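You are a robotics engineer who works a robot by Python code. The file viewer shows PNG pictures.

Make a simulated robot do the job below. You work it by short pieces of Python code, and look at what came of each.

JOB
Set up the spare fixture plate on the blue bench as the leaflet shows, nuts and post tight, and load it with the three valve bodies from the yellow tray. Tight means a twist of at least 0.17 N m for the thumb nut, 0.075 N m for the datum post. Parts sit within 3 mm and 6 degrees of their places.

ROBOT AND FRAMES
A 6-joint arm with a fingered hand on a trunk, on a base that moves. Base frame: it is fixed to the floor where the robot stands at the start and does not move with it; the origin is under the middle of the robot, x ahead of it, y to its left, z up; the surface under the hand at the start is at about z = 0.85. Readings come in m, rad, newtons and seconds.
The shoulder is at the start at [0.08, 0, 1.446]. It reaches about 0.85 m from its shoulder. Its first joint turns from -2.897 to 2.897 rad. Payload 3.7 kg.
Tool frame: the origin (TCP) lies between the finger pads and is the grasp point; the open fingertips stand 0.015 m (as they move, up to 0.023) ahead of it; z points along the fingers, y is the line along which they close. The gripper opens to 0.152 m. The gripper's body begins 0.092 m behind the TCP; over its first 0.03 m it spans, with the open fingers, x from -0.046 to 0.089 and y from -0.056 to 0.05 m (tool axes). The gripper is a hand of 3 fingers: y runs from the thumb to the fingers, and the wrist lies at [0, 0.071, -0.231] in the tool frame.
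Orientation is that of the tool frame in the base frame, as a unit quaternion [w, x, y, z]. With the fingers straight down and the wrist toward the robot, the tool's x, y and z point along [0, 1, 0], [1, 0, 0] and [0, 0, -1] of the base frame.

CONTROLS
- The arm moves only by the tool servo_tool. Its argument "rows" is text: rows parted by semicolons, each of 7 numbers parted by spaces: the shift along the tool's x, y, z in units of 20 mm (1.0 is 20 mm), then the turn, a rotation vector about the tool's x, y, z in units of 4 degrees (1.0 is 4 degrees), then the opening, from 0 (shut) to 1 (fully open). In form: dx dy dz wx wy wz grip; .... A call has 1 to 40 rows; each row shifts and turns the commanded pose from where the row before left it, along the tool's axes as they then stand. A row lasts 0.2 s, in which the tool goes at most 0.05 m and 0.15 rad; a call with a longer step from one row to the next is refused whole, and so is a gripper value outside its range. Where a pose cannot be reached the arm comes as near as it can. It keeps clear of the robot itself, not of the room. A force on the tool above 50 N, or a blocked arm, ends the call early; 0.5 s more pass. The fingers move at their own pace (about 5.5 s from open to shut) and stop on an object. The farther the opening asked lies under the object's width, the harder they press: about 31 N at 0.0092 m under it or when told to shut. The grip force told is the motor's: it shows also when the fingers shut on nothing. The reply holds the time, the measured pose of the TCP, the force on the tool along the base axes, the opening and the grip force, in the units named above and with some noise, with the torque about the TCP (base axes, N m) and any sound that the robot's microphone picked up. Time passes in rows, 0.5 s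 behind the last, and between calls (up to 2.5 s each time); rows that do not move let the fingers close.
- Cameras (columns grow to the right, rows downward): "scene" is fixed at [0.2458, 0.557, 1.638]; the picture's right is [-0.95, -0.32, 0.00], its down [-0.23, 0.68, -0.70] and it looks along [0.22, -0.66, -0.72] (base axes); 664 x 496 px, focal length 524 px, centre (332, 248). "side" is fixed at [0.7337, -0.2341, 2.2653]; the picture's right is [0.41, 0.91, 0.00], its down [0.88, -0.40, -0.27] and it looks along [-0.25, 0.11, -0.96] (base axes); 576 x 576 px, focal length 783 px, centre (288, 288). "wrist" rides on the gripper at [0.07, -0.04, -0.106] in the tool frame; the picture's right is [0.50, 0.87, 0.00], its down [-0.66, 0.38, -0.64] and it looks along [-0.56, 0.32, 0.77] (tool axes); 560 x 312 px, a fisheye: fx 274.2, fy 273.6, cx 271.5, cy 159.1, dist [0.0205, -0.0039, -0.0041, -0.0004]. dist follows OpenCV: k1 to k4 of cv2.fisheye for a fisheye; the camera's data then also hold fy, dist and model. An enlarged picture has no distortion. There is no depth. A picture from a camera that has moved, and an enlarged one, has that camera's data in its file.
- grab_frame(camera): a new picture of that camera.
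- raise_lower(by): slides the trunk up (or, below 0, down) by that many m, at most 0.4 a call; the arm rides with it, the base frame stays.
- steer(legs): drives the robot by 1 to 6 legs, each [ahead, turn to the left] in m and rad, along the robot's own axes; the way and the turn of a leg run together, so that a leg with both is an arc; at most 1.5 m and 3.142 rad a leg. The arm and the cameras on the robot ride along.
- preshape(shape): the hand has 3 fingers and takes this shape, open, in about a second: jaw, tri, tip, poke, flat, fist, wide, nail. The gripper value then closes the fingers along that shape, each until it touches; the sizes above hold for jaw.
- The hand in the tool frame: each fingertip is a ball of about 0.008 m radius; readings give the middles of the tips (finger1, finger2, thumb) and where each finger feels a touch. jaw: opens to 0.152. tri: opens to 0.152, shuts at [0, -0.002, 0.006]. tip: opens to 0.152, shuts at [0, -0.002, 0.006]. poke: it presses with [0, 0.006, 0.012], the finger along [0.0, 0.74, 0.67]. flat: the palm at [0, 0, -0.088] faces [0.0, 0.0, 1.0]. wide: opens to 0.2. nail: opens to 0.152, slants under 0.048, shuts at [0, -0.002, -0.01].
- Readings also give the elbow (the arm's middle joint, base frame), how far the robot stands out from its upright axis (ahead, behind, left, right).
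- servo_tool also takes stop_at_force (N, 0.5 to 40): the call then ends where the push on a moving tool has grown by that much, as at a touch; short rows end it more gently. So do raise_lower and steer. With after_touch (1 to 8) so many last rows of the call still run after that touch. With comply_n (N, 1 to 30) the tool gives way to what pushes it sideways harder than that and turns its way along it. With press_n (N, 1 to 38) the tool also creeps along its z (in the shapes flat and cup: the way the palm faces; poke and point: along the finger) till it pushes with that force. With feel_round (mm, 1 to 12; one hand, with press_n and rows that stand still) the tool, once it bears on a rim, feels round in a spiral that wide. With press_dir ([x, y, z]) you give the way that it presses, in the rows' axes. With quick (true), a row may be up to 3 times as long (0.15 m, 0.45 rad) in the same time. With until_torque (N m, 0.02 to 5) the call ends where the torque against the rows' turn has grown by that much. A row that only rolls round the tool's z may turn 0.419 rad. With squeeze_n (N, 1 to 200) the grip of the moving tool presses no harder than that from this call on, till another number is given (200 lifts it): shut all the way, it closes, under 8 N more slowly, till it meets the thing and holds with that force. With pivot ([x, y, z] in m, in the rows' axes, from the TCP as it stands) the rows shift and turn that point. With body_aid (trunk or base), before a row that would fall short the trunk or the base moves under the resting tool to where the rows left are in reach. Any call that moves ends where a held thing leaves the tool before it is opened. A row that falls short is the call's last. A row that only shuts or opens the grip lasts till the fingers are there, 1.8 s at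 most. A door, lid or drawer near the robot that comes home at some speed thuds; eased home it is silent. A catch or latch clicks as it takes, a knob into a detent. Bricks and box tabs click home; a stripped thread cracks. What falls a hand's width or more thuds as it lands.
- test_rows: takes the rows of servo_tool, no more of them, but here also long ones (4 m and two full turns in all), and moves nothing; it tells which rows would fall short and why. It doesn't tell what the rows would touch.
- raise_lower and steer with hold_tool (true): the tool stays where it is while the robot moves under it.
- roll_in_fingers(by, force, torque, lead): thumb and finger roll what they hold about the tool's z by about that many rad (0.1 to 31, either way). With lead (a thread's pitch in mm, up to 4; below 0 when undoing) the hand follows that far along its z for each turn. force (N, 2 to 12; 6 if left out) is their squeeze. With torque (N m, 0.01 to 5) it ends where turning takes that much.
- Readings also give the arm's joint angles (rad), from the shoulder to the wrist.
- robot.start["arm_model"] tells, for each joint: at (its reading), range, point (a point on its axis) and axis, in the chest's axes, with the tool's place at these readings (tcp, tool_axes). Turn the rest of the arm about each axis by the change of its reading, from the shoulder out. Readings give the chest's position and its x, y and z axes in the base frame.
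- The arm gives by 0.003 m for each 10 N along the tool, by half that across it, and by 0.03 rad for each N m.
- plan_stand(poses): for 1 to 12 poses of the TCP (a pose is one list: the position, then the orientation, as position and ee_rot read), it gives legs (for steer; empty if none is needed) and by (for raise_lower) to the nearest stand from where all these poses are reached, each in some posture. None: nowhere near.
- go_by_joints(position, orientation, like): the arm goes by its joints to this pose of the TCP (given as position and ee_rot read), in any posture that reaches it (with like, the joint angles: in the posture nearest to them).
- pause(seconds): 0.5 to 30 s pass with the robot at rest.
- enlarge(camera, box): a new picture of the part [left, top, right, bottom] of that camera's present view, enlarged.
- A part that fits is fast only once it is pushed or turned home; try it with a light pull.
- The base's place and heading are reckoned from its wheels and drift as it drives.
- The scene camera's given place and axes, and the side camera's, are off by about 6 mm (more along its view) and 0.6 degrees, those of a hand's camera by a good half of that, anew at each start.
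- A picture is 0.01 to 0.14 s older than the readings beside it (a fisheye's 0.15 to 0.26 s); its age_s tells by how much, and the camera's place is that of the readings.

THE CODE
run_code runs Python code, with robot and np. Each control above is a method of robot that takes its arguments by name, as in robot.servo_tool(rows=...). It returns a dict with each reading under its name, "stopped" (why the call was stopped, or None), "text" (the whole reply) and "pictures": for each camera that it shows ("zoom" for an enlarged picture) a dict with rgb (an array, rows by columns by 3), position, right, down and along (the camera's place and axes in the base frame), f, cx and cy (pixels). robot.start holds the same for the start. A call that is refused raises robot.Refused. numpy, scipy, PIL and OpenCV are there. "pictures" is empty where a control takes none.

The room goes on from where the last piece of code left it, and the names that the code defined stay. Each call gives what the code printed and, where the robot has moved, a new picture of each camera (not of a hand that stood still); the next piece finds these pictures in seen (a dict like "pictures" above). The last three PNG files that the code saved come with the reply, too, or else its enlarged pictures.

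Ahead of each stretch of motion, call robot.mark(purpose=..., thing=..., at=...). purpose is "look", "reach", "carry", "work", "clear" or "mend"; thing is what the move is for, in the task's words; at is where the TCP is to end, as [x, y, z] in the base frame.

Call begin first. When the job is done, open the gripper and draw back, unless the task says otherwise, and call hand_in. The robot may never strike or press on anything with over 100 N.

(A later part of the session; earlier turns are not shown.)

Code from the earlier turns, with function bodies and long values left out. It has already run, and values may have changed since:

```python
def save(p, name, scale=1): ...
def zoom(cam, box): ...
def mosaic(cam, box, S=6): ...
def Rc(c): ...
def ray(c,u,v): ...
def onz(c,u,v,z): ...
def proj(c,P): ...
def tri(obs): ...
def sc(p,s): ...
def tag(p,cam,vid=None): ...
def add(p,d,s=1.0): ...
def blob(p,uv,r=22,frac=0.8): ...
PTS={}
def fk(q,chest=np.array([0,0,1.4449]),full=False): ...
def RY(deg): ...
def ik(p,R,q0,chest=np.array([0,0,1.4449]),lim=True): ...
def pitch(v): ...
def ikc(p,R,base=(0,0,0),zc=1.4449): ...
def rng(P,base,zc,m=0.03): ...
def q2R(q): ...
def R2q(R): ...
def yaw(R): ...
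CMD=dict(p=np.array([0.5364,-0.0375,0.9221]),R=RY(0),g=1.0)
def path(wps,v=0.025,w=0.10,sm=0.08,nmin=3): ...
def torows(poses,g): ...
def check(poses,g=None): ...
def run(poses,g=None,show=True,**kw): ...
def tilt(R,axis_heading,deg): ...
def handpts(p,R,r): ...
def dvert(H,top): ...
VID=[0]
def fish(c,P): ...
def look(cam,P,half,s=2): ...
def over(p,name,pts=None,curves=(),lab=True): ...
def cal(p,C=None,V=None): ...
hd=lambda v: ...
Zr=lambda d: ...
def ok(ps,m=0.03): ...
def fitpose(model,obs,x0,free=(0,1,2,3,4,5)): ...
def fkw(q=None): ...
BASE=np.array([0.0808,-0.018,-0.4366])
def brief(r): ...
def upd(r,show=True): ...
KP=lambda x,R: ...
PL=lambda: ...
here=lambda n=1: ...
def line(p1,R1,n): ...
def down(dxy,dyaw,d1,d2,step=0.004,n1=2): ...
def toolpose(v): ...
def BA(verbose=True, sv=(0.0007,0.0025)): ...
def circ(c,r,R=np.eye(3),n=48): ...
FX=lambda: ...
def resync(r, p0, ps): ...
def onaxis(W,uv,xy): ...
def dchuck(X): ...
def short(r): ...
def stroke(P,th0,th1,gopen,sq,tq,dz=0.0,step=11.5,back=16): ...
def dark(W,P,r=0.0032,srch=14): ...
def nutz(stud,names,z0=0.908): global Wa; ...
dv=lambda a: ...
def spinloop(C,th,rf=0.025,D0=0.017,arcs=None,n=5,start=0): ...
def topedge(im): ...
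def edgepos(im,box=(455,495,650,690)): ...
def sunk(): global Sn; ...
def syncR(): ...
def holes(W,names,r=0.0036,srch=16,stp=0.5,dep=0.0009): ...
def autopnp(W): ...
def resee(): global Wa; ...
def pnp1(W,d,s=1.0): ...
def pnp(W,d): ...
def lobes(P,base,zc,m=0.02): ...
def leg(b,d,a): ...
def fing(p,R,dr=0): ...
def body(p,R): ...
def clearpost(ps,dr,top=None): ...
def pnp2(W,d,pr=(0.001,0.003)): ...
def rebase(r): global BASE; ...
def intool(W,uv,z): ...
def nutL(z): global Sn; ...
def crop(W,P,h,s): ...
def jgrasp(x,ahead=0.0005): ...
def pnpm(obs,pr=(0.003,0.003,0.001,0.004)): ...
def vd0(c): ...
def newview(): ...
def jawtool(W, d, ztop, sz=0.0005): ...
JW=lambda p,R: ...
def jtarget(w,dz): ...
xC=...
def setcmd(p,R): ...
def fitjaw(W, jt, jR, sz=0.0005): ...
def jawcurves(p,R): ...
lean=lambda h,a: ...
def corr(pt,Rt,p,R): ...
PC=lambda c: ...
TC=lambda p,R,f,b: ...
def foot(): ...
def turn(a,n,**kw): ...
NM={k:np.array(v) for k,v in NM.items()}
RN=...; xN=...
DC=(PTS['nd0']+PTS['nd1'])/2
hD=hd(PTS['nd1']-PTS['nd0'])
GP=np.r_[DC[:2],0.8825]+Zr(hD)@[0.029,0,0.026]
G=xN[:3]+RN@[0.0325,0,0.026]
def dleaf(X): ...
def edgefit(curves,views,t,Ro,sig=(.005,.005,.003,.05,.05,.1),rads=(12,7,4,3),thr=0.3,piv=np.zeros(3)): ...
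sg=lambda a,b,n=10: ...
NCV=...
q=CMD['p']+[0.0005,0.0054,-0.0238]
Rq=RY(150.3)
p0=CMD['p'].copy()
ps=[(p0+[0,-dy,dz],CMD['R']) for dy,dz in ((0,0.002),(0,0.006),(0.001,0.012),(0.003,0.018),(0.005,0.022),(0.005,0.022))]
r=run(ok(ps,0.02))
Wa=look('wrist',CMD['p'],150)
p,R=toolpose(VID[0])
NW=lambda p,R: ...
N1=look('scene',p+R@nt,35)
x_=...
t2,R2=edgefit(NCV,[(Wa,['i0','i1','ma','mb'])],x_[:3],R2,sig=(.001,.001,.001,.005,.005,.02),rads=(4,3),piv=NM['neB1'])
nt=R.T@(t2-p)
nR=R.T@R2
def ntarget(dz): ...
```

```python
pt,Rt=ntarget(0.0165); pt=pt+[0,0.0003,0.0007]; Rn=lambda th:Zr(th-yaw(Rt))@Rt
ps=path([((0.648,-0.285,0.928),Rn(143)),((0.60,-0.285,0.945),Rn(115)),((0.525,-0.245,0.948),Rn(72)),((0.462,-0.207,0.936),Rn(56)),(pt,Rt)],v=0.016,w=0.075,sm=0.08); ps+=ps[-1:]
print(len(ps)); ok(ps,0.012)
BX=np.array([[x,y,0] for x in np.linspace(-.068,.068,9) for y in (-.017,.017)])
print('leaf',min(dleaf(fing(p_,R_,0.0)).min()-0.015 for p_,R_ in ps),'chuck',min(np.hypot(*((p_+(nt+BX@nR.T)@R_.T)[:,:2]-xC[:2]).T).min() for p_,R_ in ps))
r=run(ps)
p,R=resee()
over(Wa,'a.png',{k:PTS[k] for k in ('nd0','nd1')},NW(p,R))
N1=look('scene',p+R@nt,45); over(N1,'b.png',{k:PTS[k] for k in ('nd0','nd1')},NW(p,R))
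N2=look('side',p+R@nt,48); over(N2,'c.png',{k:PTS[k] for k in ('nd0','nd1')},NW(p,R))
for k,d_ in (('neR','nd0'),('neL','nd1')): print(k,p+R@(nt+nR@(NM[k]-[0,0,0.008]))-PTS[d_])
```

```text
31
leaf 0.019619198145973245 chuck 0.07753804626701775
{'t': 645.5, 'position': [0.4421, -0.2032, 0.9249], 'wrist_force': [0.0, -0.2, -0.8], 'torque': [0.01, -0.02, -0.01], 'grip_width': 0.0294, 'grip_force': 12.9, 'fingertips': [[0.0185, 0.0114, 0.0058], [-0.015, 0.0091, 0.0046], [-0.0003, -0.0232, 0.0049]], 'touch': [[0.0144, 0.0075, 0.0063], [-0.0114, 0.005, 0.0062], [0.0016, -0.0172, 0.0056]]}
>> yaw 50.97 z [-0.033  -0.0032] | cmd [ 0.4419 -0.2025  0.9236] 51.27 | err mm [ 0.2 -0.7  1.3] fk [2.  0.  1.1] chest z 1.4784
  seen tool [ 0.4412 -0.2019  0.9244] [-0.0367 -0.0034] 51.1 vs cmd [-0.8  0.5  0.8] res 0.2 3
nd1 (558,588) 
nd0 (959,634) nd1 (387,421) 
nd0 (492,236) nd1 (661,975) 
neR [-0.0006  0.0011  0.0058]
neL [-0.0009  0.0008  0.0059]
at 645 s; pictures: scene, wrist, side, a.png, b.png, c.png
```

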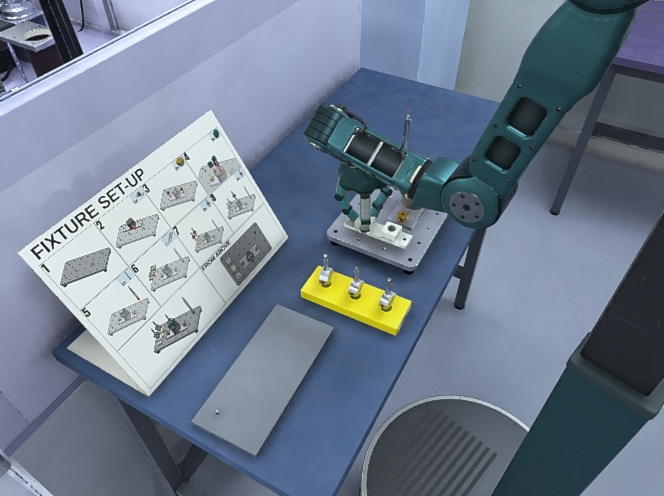

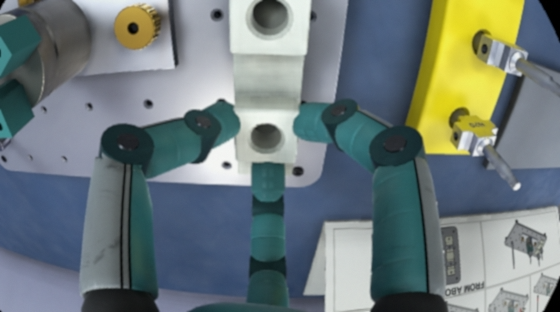

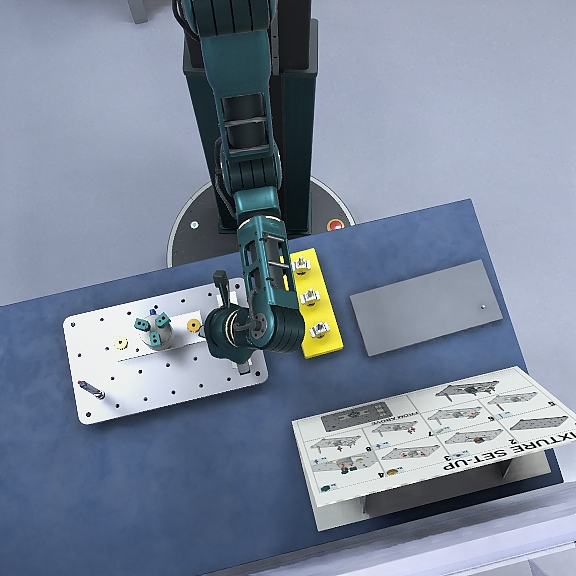

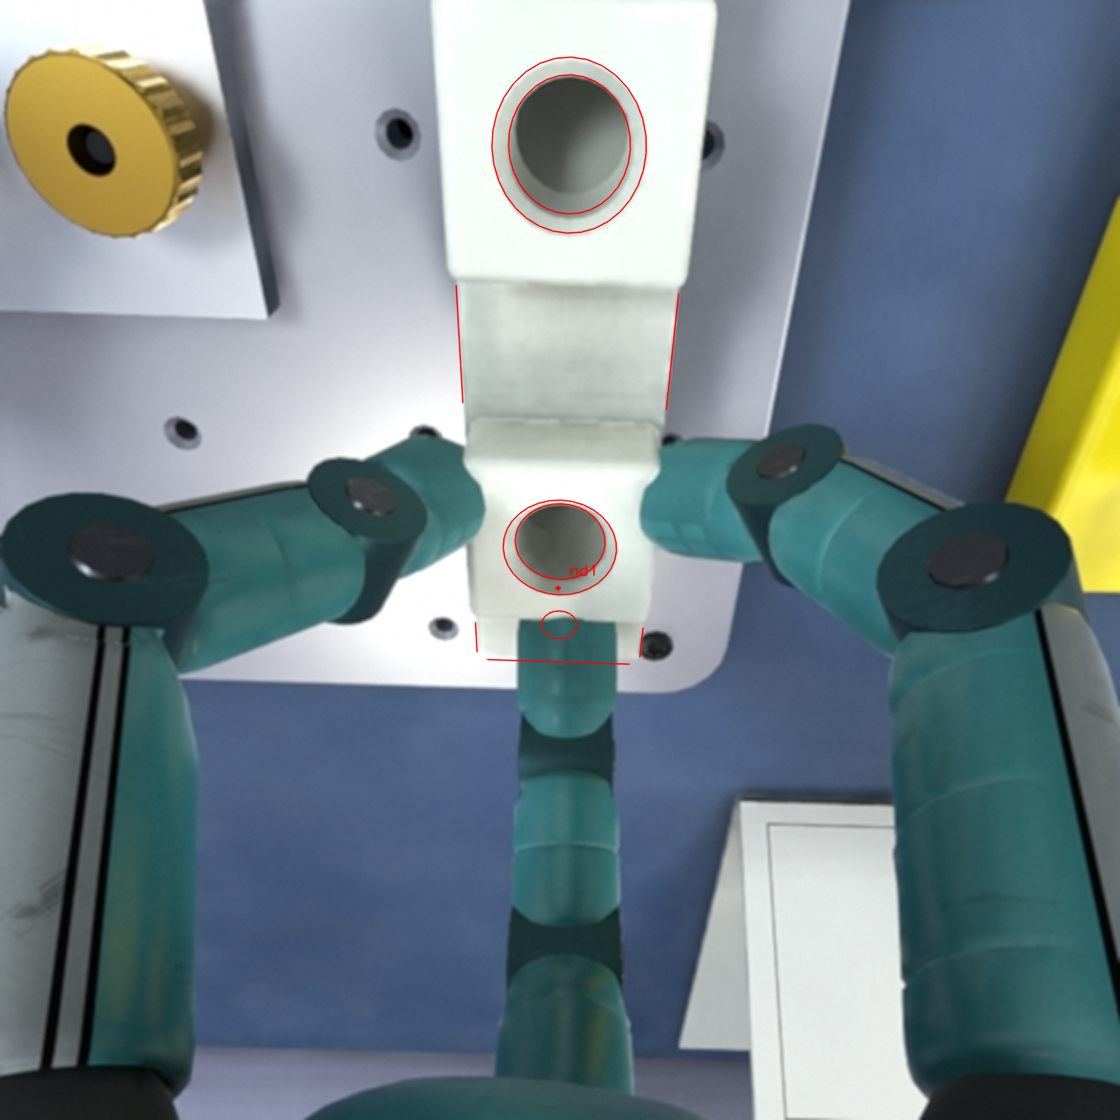

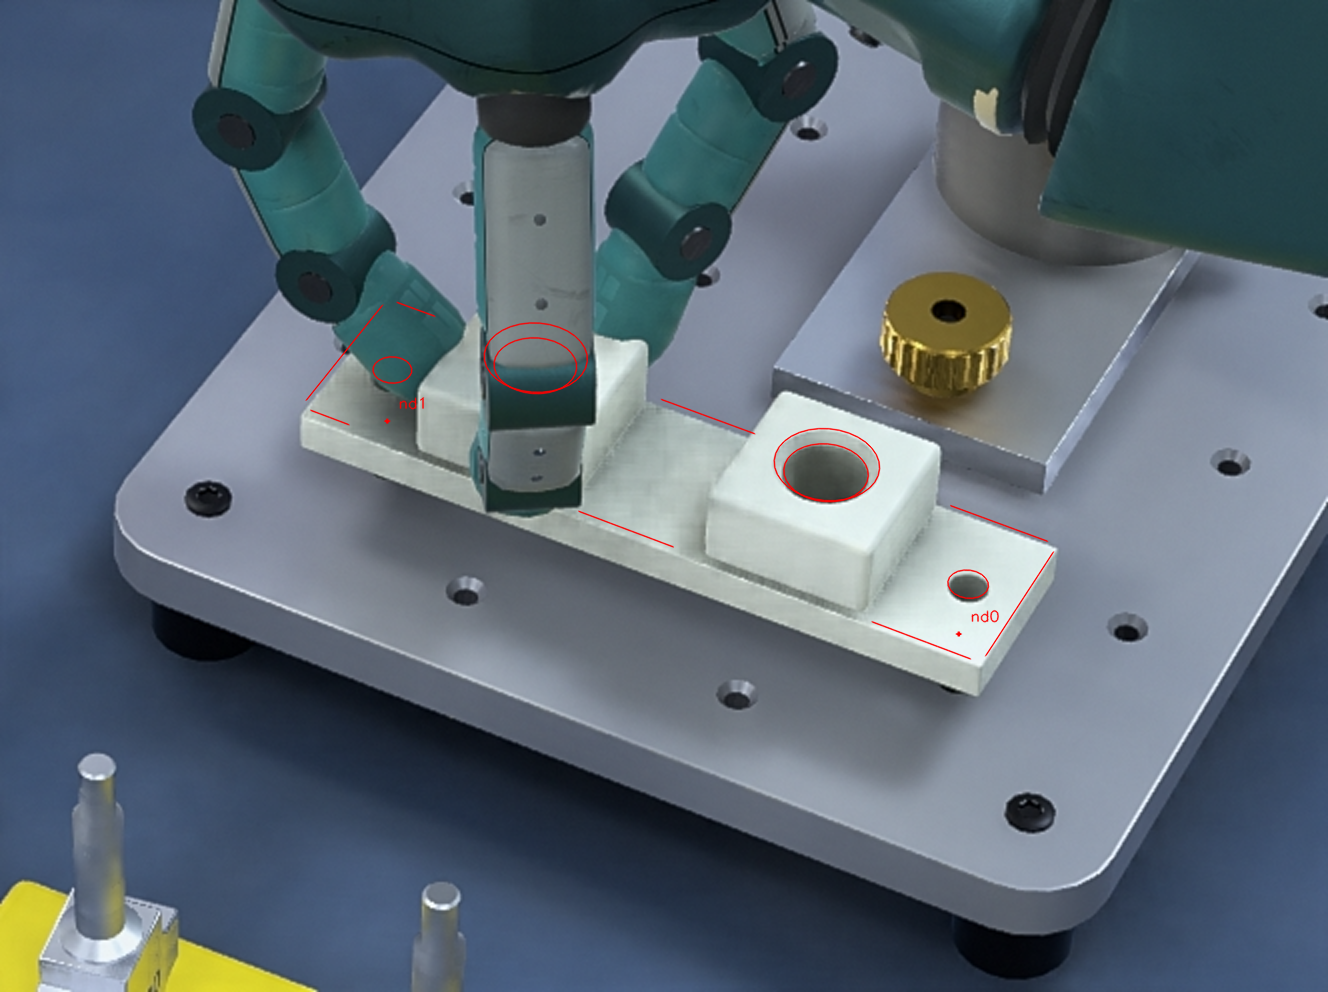

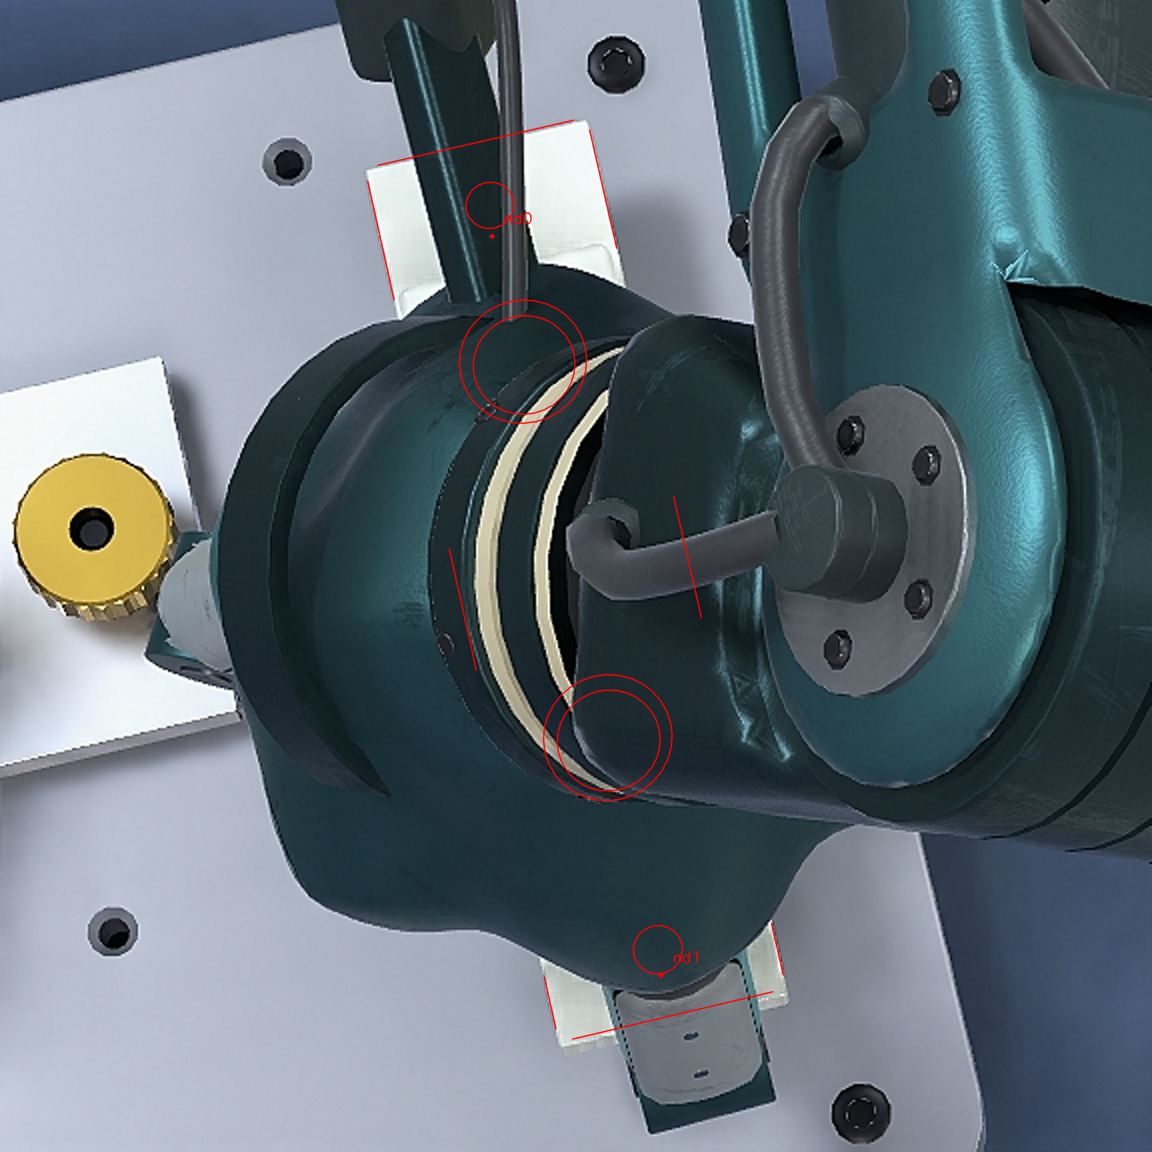

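```python
VW=[look('wrist',np.array([0.409,-0.046,0.91]),50),look('wrist',np.array([0.471,-0.056,0.91]),50)]
def nestsee():
    global p,R,N1,N2
    p,R=resee(); N2=look('side',p+R@nt,48); N1=look('scene',p+R@nt,45)
    t2,R2=edgefit(NCV,[(Wa,['i0','i1']),(N2,['ra','rb','la','lb']),(N1,['hR','mb','rb','i0'])],p+R@nt,R@nR,sig=(.001,.001,.001,.02,.02,.01),rads=(6,4,3),piv=NM['neB1'])
    e=[t2+R2@(NM[k]-[0,0,0.008])-PTS[d_] for k,d_ in (('neR','nd0'),('neL','nd1'))]; print(np.round(np.array(e)*1000,1))
    C=[t2+M@R2.T for M in NCV.values()]; over(N1,'b.png',{},C); over(N2,'c.png',{},C); return np.array(e)
ps=line(CMD['p']+[0.0005,-0.0009,-0.003],Zr(0.15)@CMD['R'],2); r=run(ok(ps+ps[-1:]*2,0.012),show=False)
e=nestsee()
if np.abs(e[:,:2]).max()<0.0012:
    r=run(ok(down(-e.mean(0)[:2]*0.8,0,0.001,e[:,2].mean()+0.0122,step=0.0015),0.012),stop_at_force=3); resync(r,None,None)
    e=nestsee()
```

```text
seen tool [ 0.442  -0.202   0.9205] [-0.0434 -0.0064] 51.2 vs cmd [-0.4  1.4 -0.1] res 0.2 2
  moved [ 0.15 -0.06 -0.26] [ 0.02 -0.48  0.02] med 0.98 n 176
[[0.4 0.7 1.6]
 [0.2 0.7 1.9]]
{'t': 649.7, 'position': [0.4432, -0.2032, 0.9083], 'wrist_force': [-0.6, -0.3, 0.5], 'torque': [-0.02, -0.09, 0.01], 'grip_width': 0.0294, 'grip_force': 13.0, 'fingertips': [[0.0185, 0.0114, 0.0058], [-0.015, 0.0091, 0.0046], [-0.0003, -0.0232, 0.0049]], 'touch': [[0.0151, 0.0067, 0.0052], [-0.0113, 0.0057, 0.0058], [0.0009, -0.0176, 0.0056]]}
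  !! stopped in row 12: the force on the tool changed by as much as was asked; the commanded pose now lies on the row's line, as far along as the tool got
>> yaw 51.01 z [-0.0336 -0.0051] | cmd [ 0.4422 -0.2039  0.9057] 51.42 | err mm [1.  0.7 2.6] fk [1.7 0.2 2.6] chest z 1.4784
cmd z -> 0.9082886585518304
  seen tool [ 0.4419 -0.2033  0.9078] [-0.0362 -0.0053] 51.2 vs cmd [-0.3  0.7 -0.5] res 0.3 4
  moved [ 0.21 -0.03 -0.17] [ 0.57 -0.75  0.11] med 0.91 n 176
[[  0.6  -0.4 -11.9]
 [  0.4  -0.3 -10.4]]
at 650 s; pictures: scene, wrist, side, b.png, c.png
```

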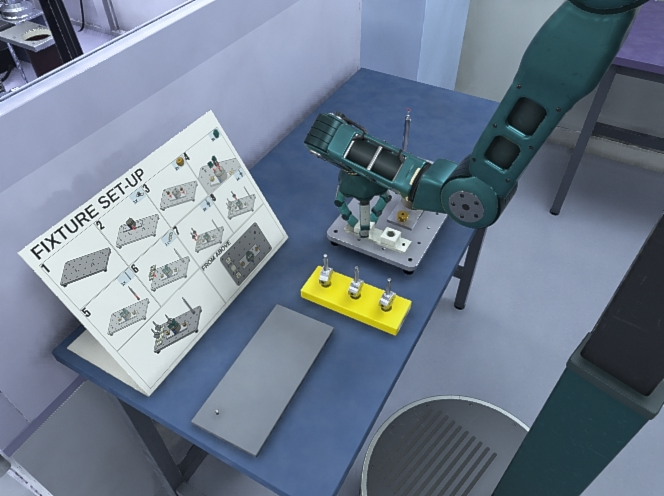

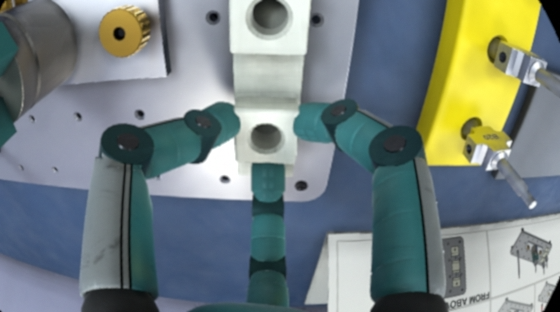

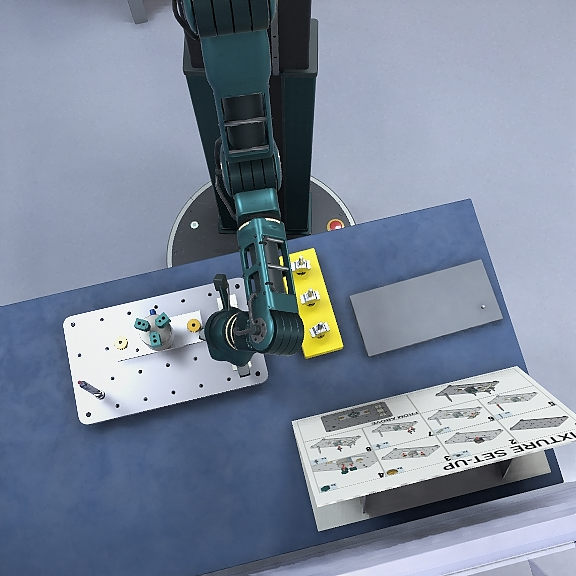

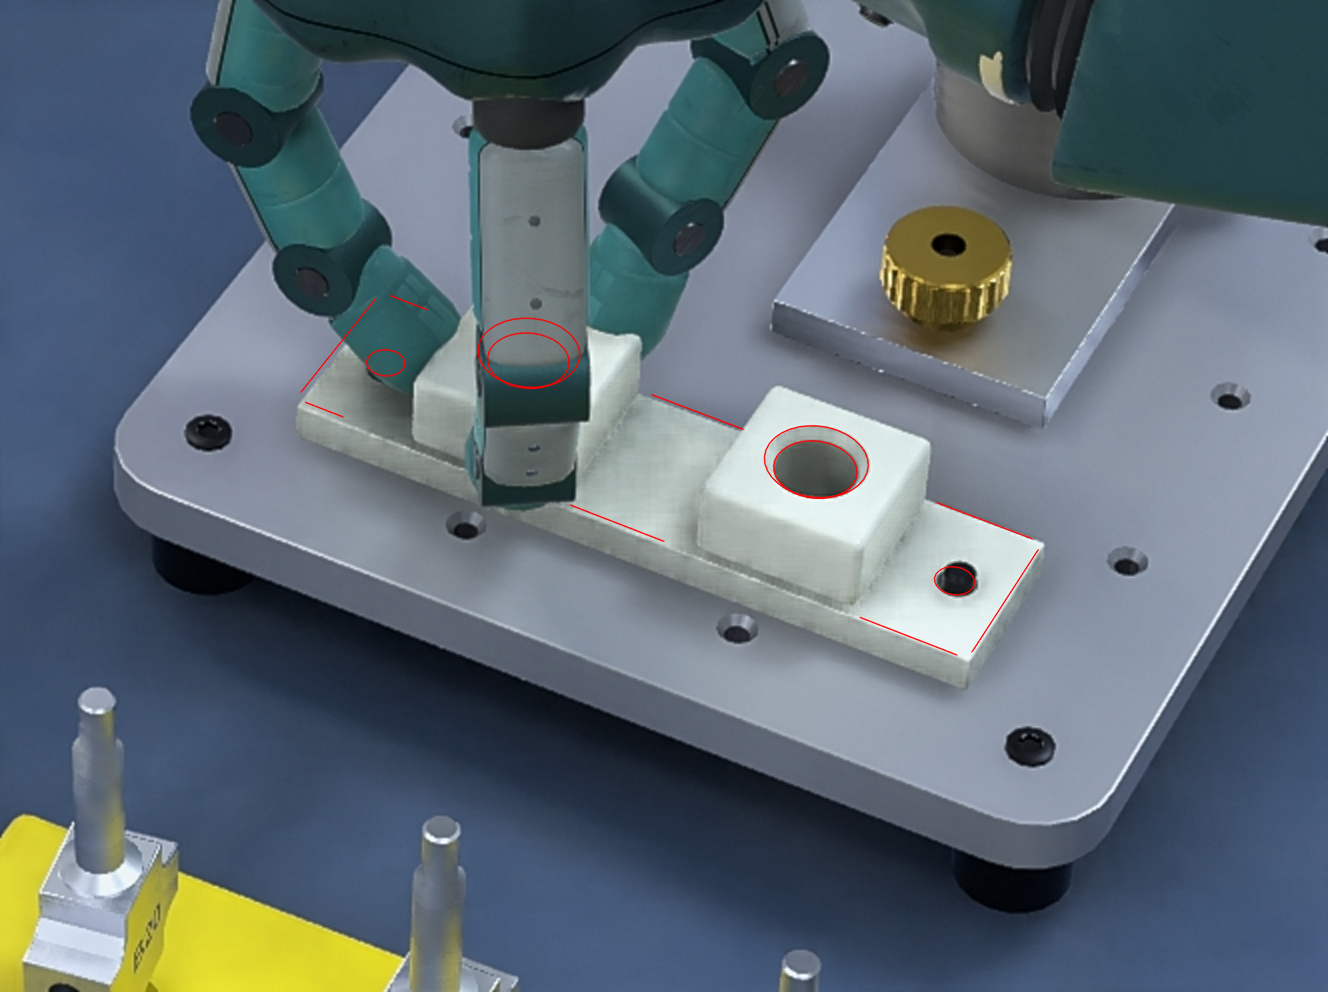

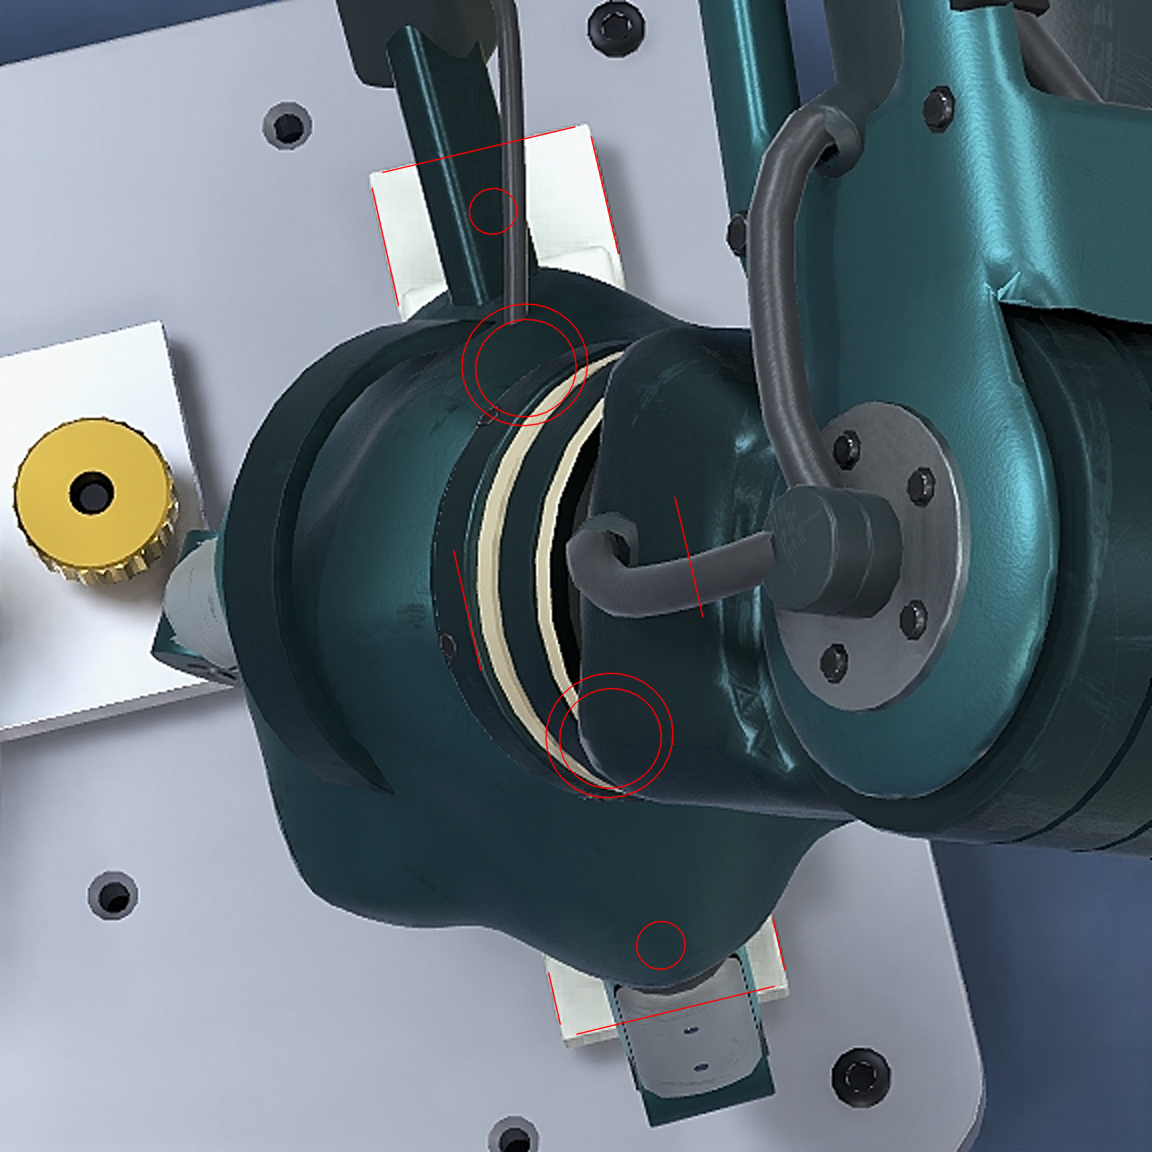

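```python
VT=[np.array([0.347,-0.037,0.951]),np.array([0.409,-0.046,0.951]),np.array([0.471,-0.056,0.951])]
V0=look('wrist',(VT[1]+VT[2])/2-[0,0,0.035],85); save(V0,'a.png')
V1=look('scene',VT[1]-[0,0,0.04],46); save(V1,'b.png')
V2=look('side',VT[1]-[0,0,0.03],48); save(V2,'c.png')
```

```text
at 650 s; pictures: a.png, b.png, c.png
```

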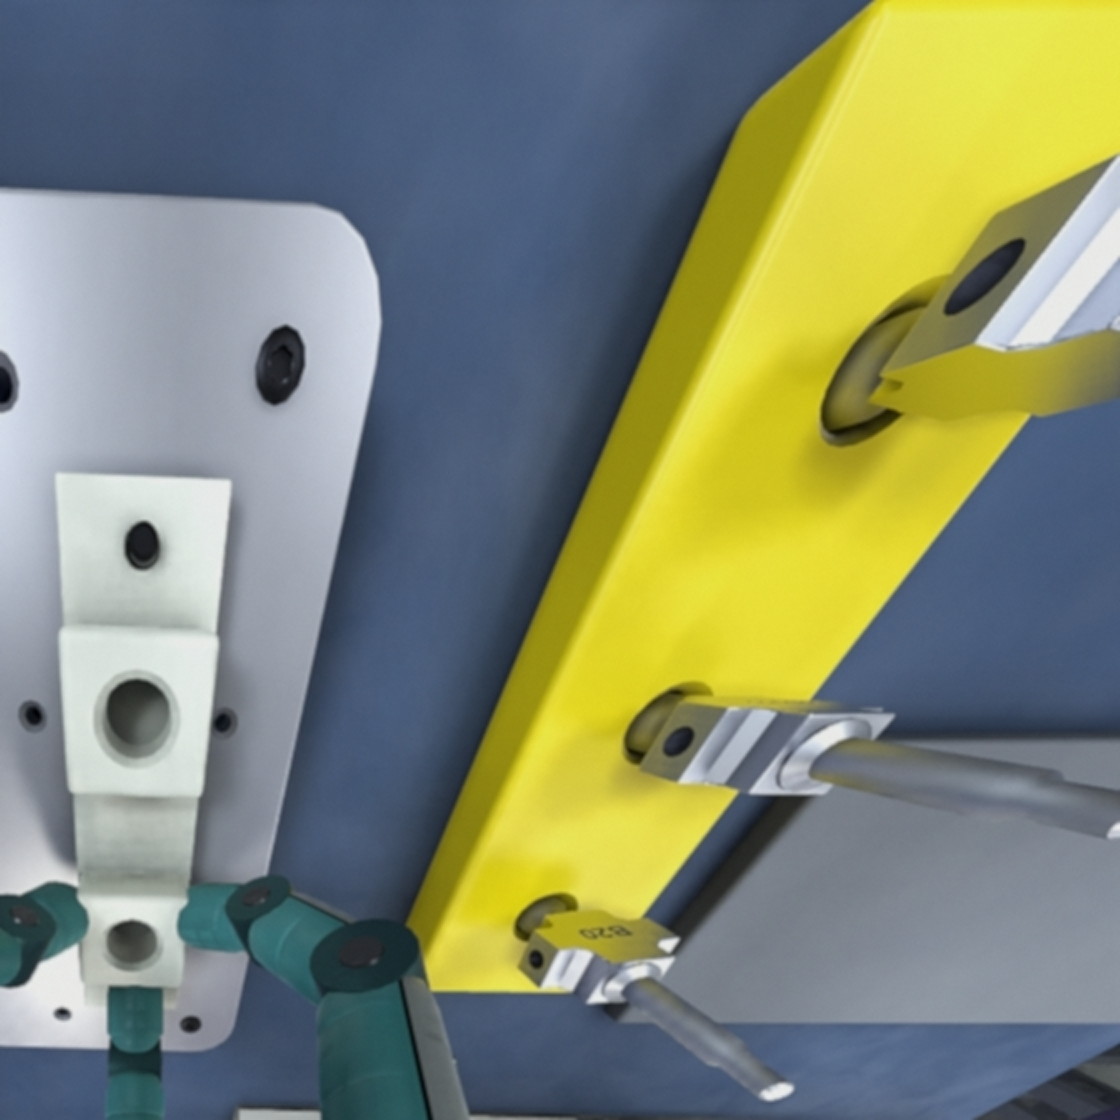

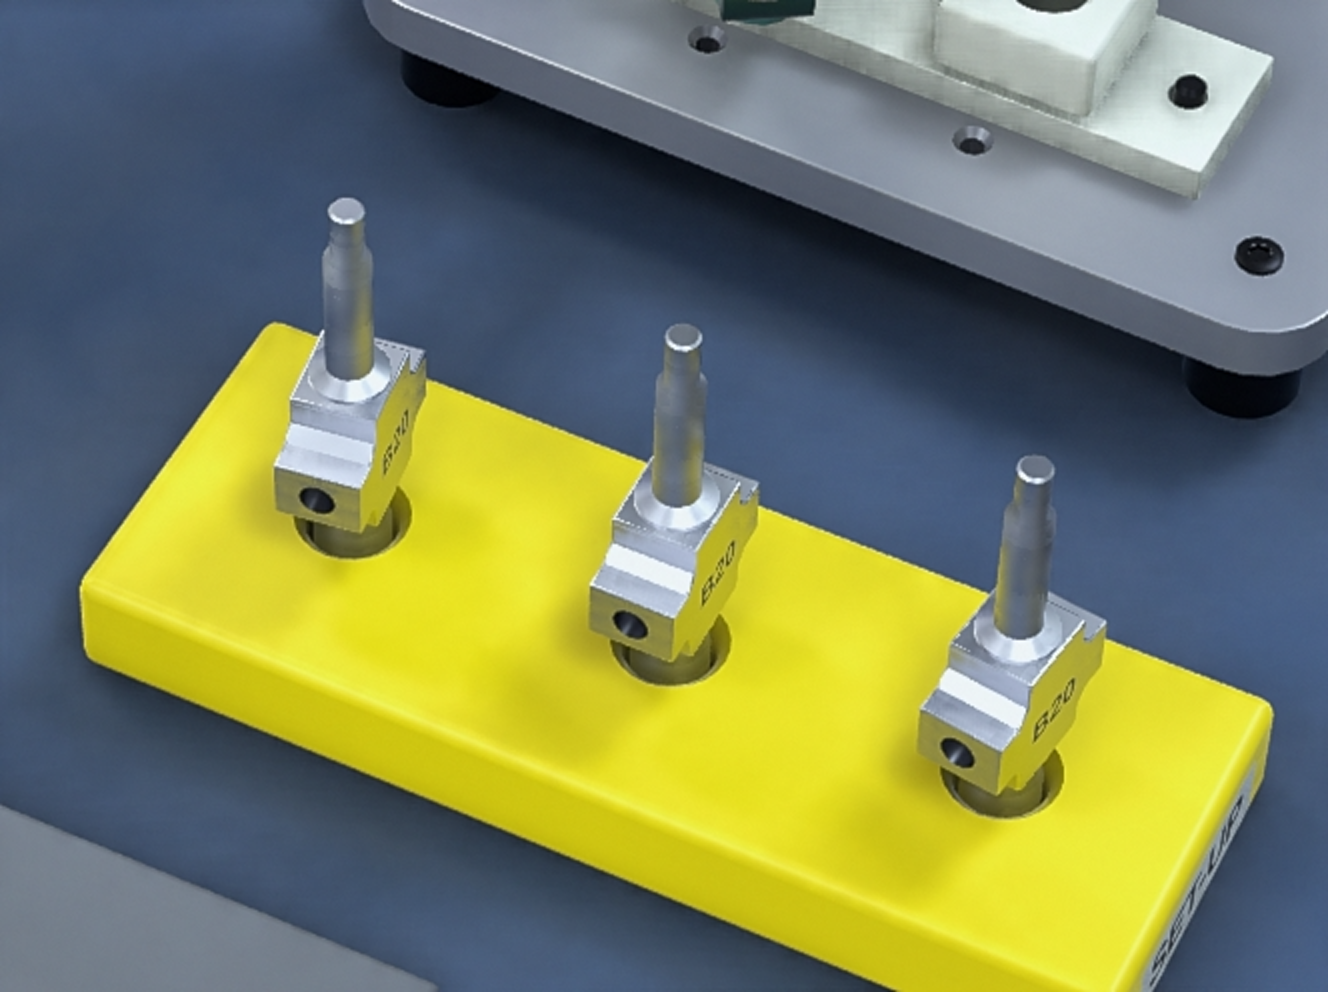

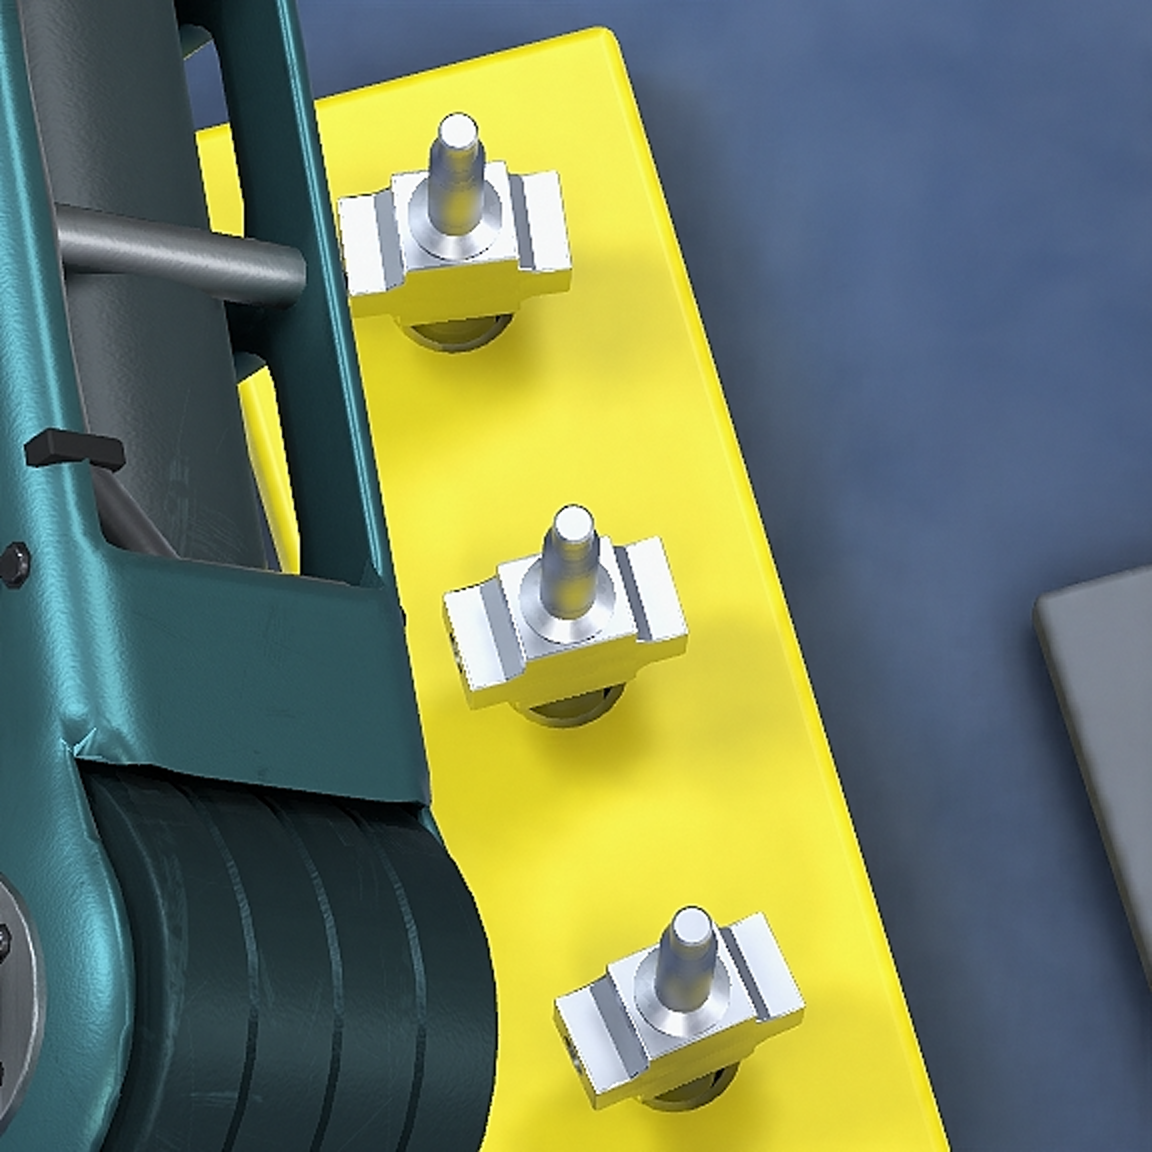

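```python
save(sc(zoom('wrist',[415,228,495,308]),2),'a.png')
save(sc(zoom('scene',[148,296,208,358]),2),'b.png')
save(sc(zoom('scene',[215,220,280,288]),2),'c.png')
```

```text
at 650 s; pictures: a.png, b.png, c.png
```

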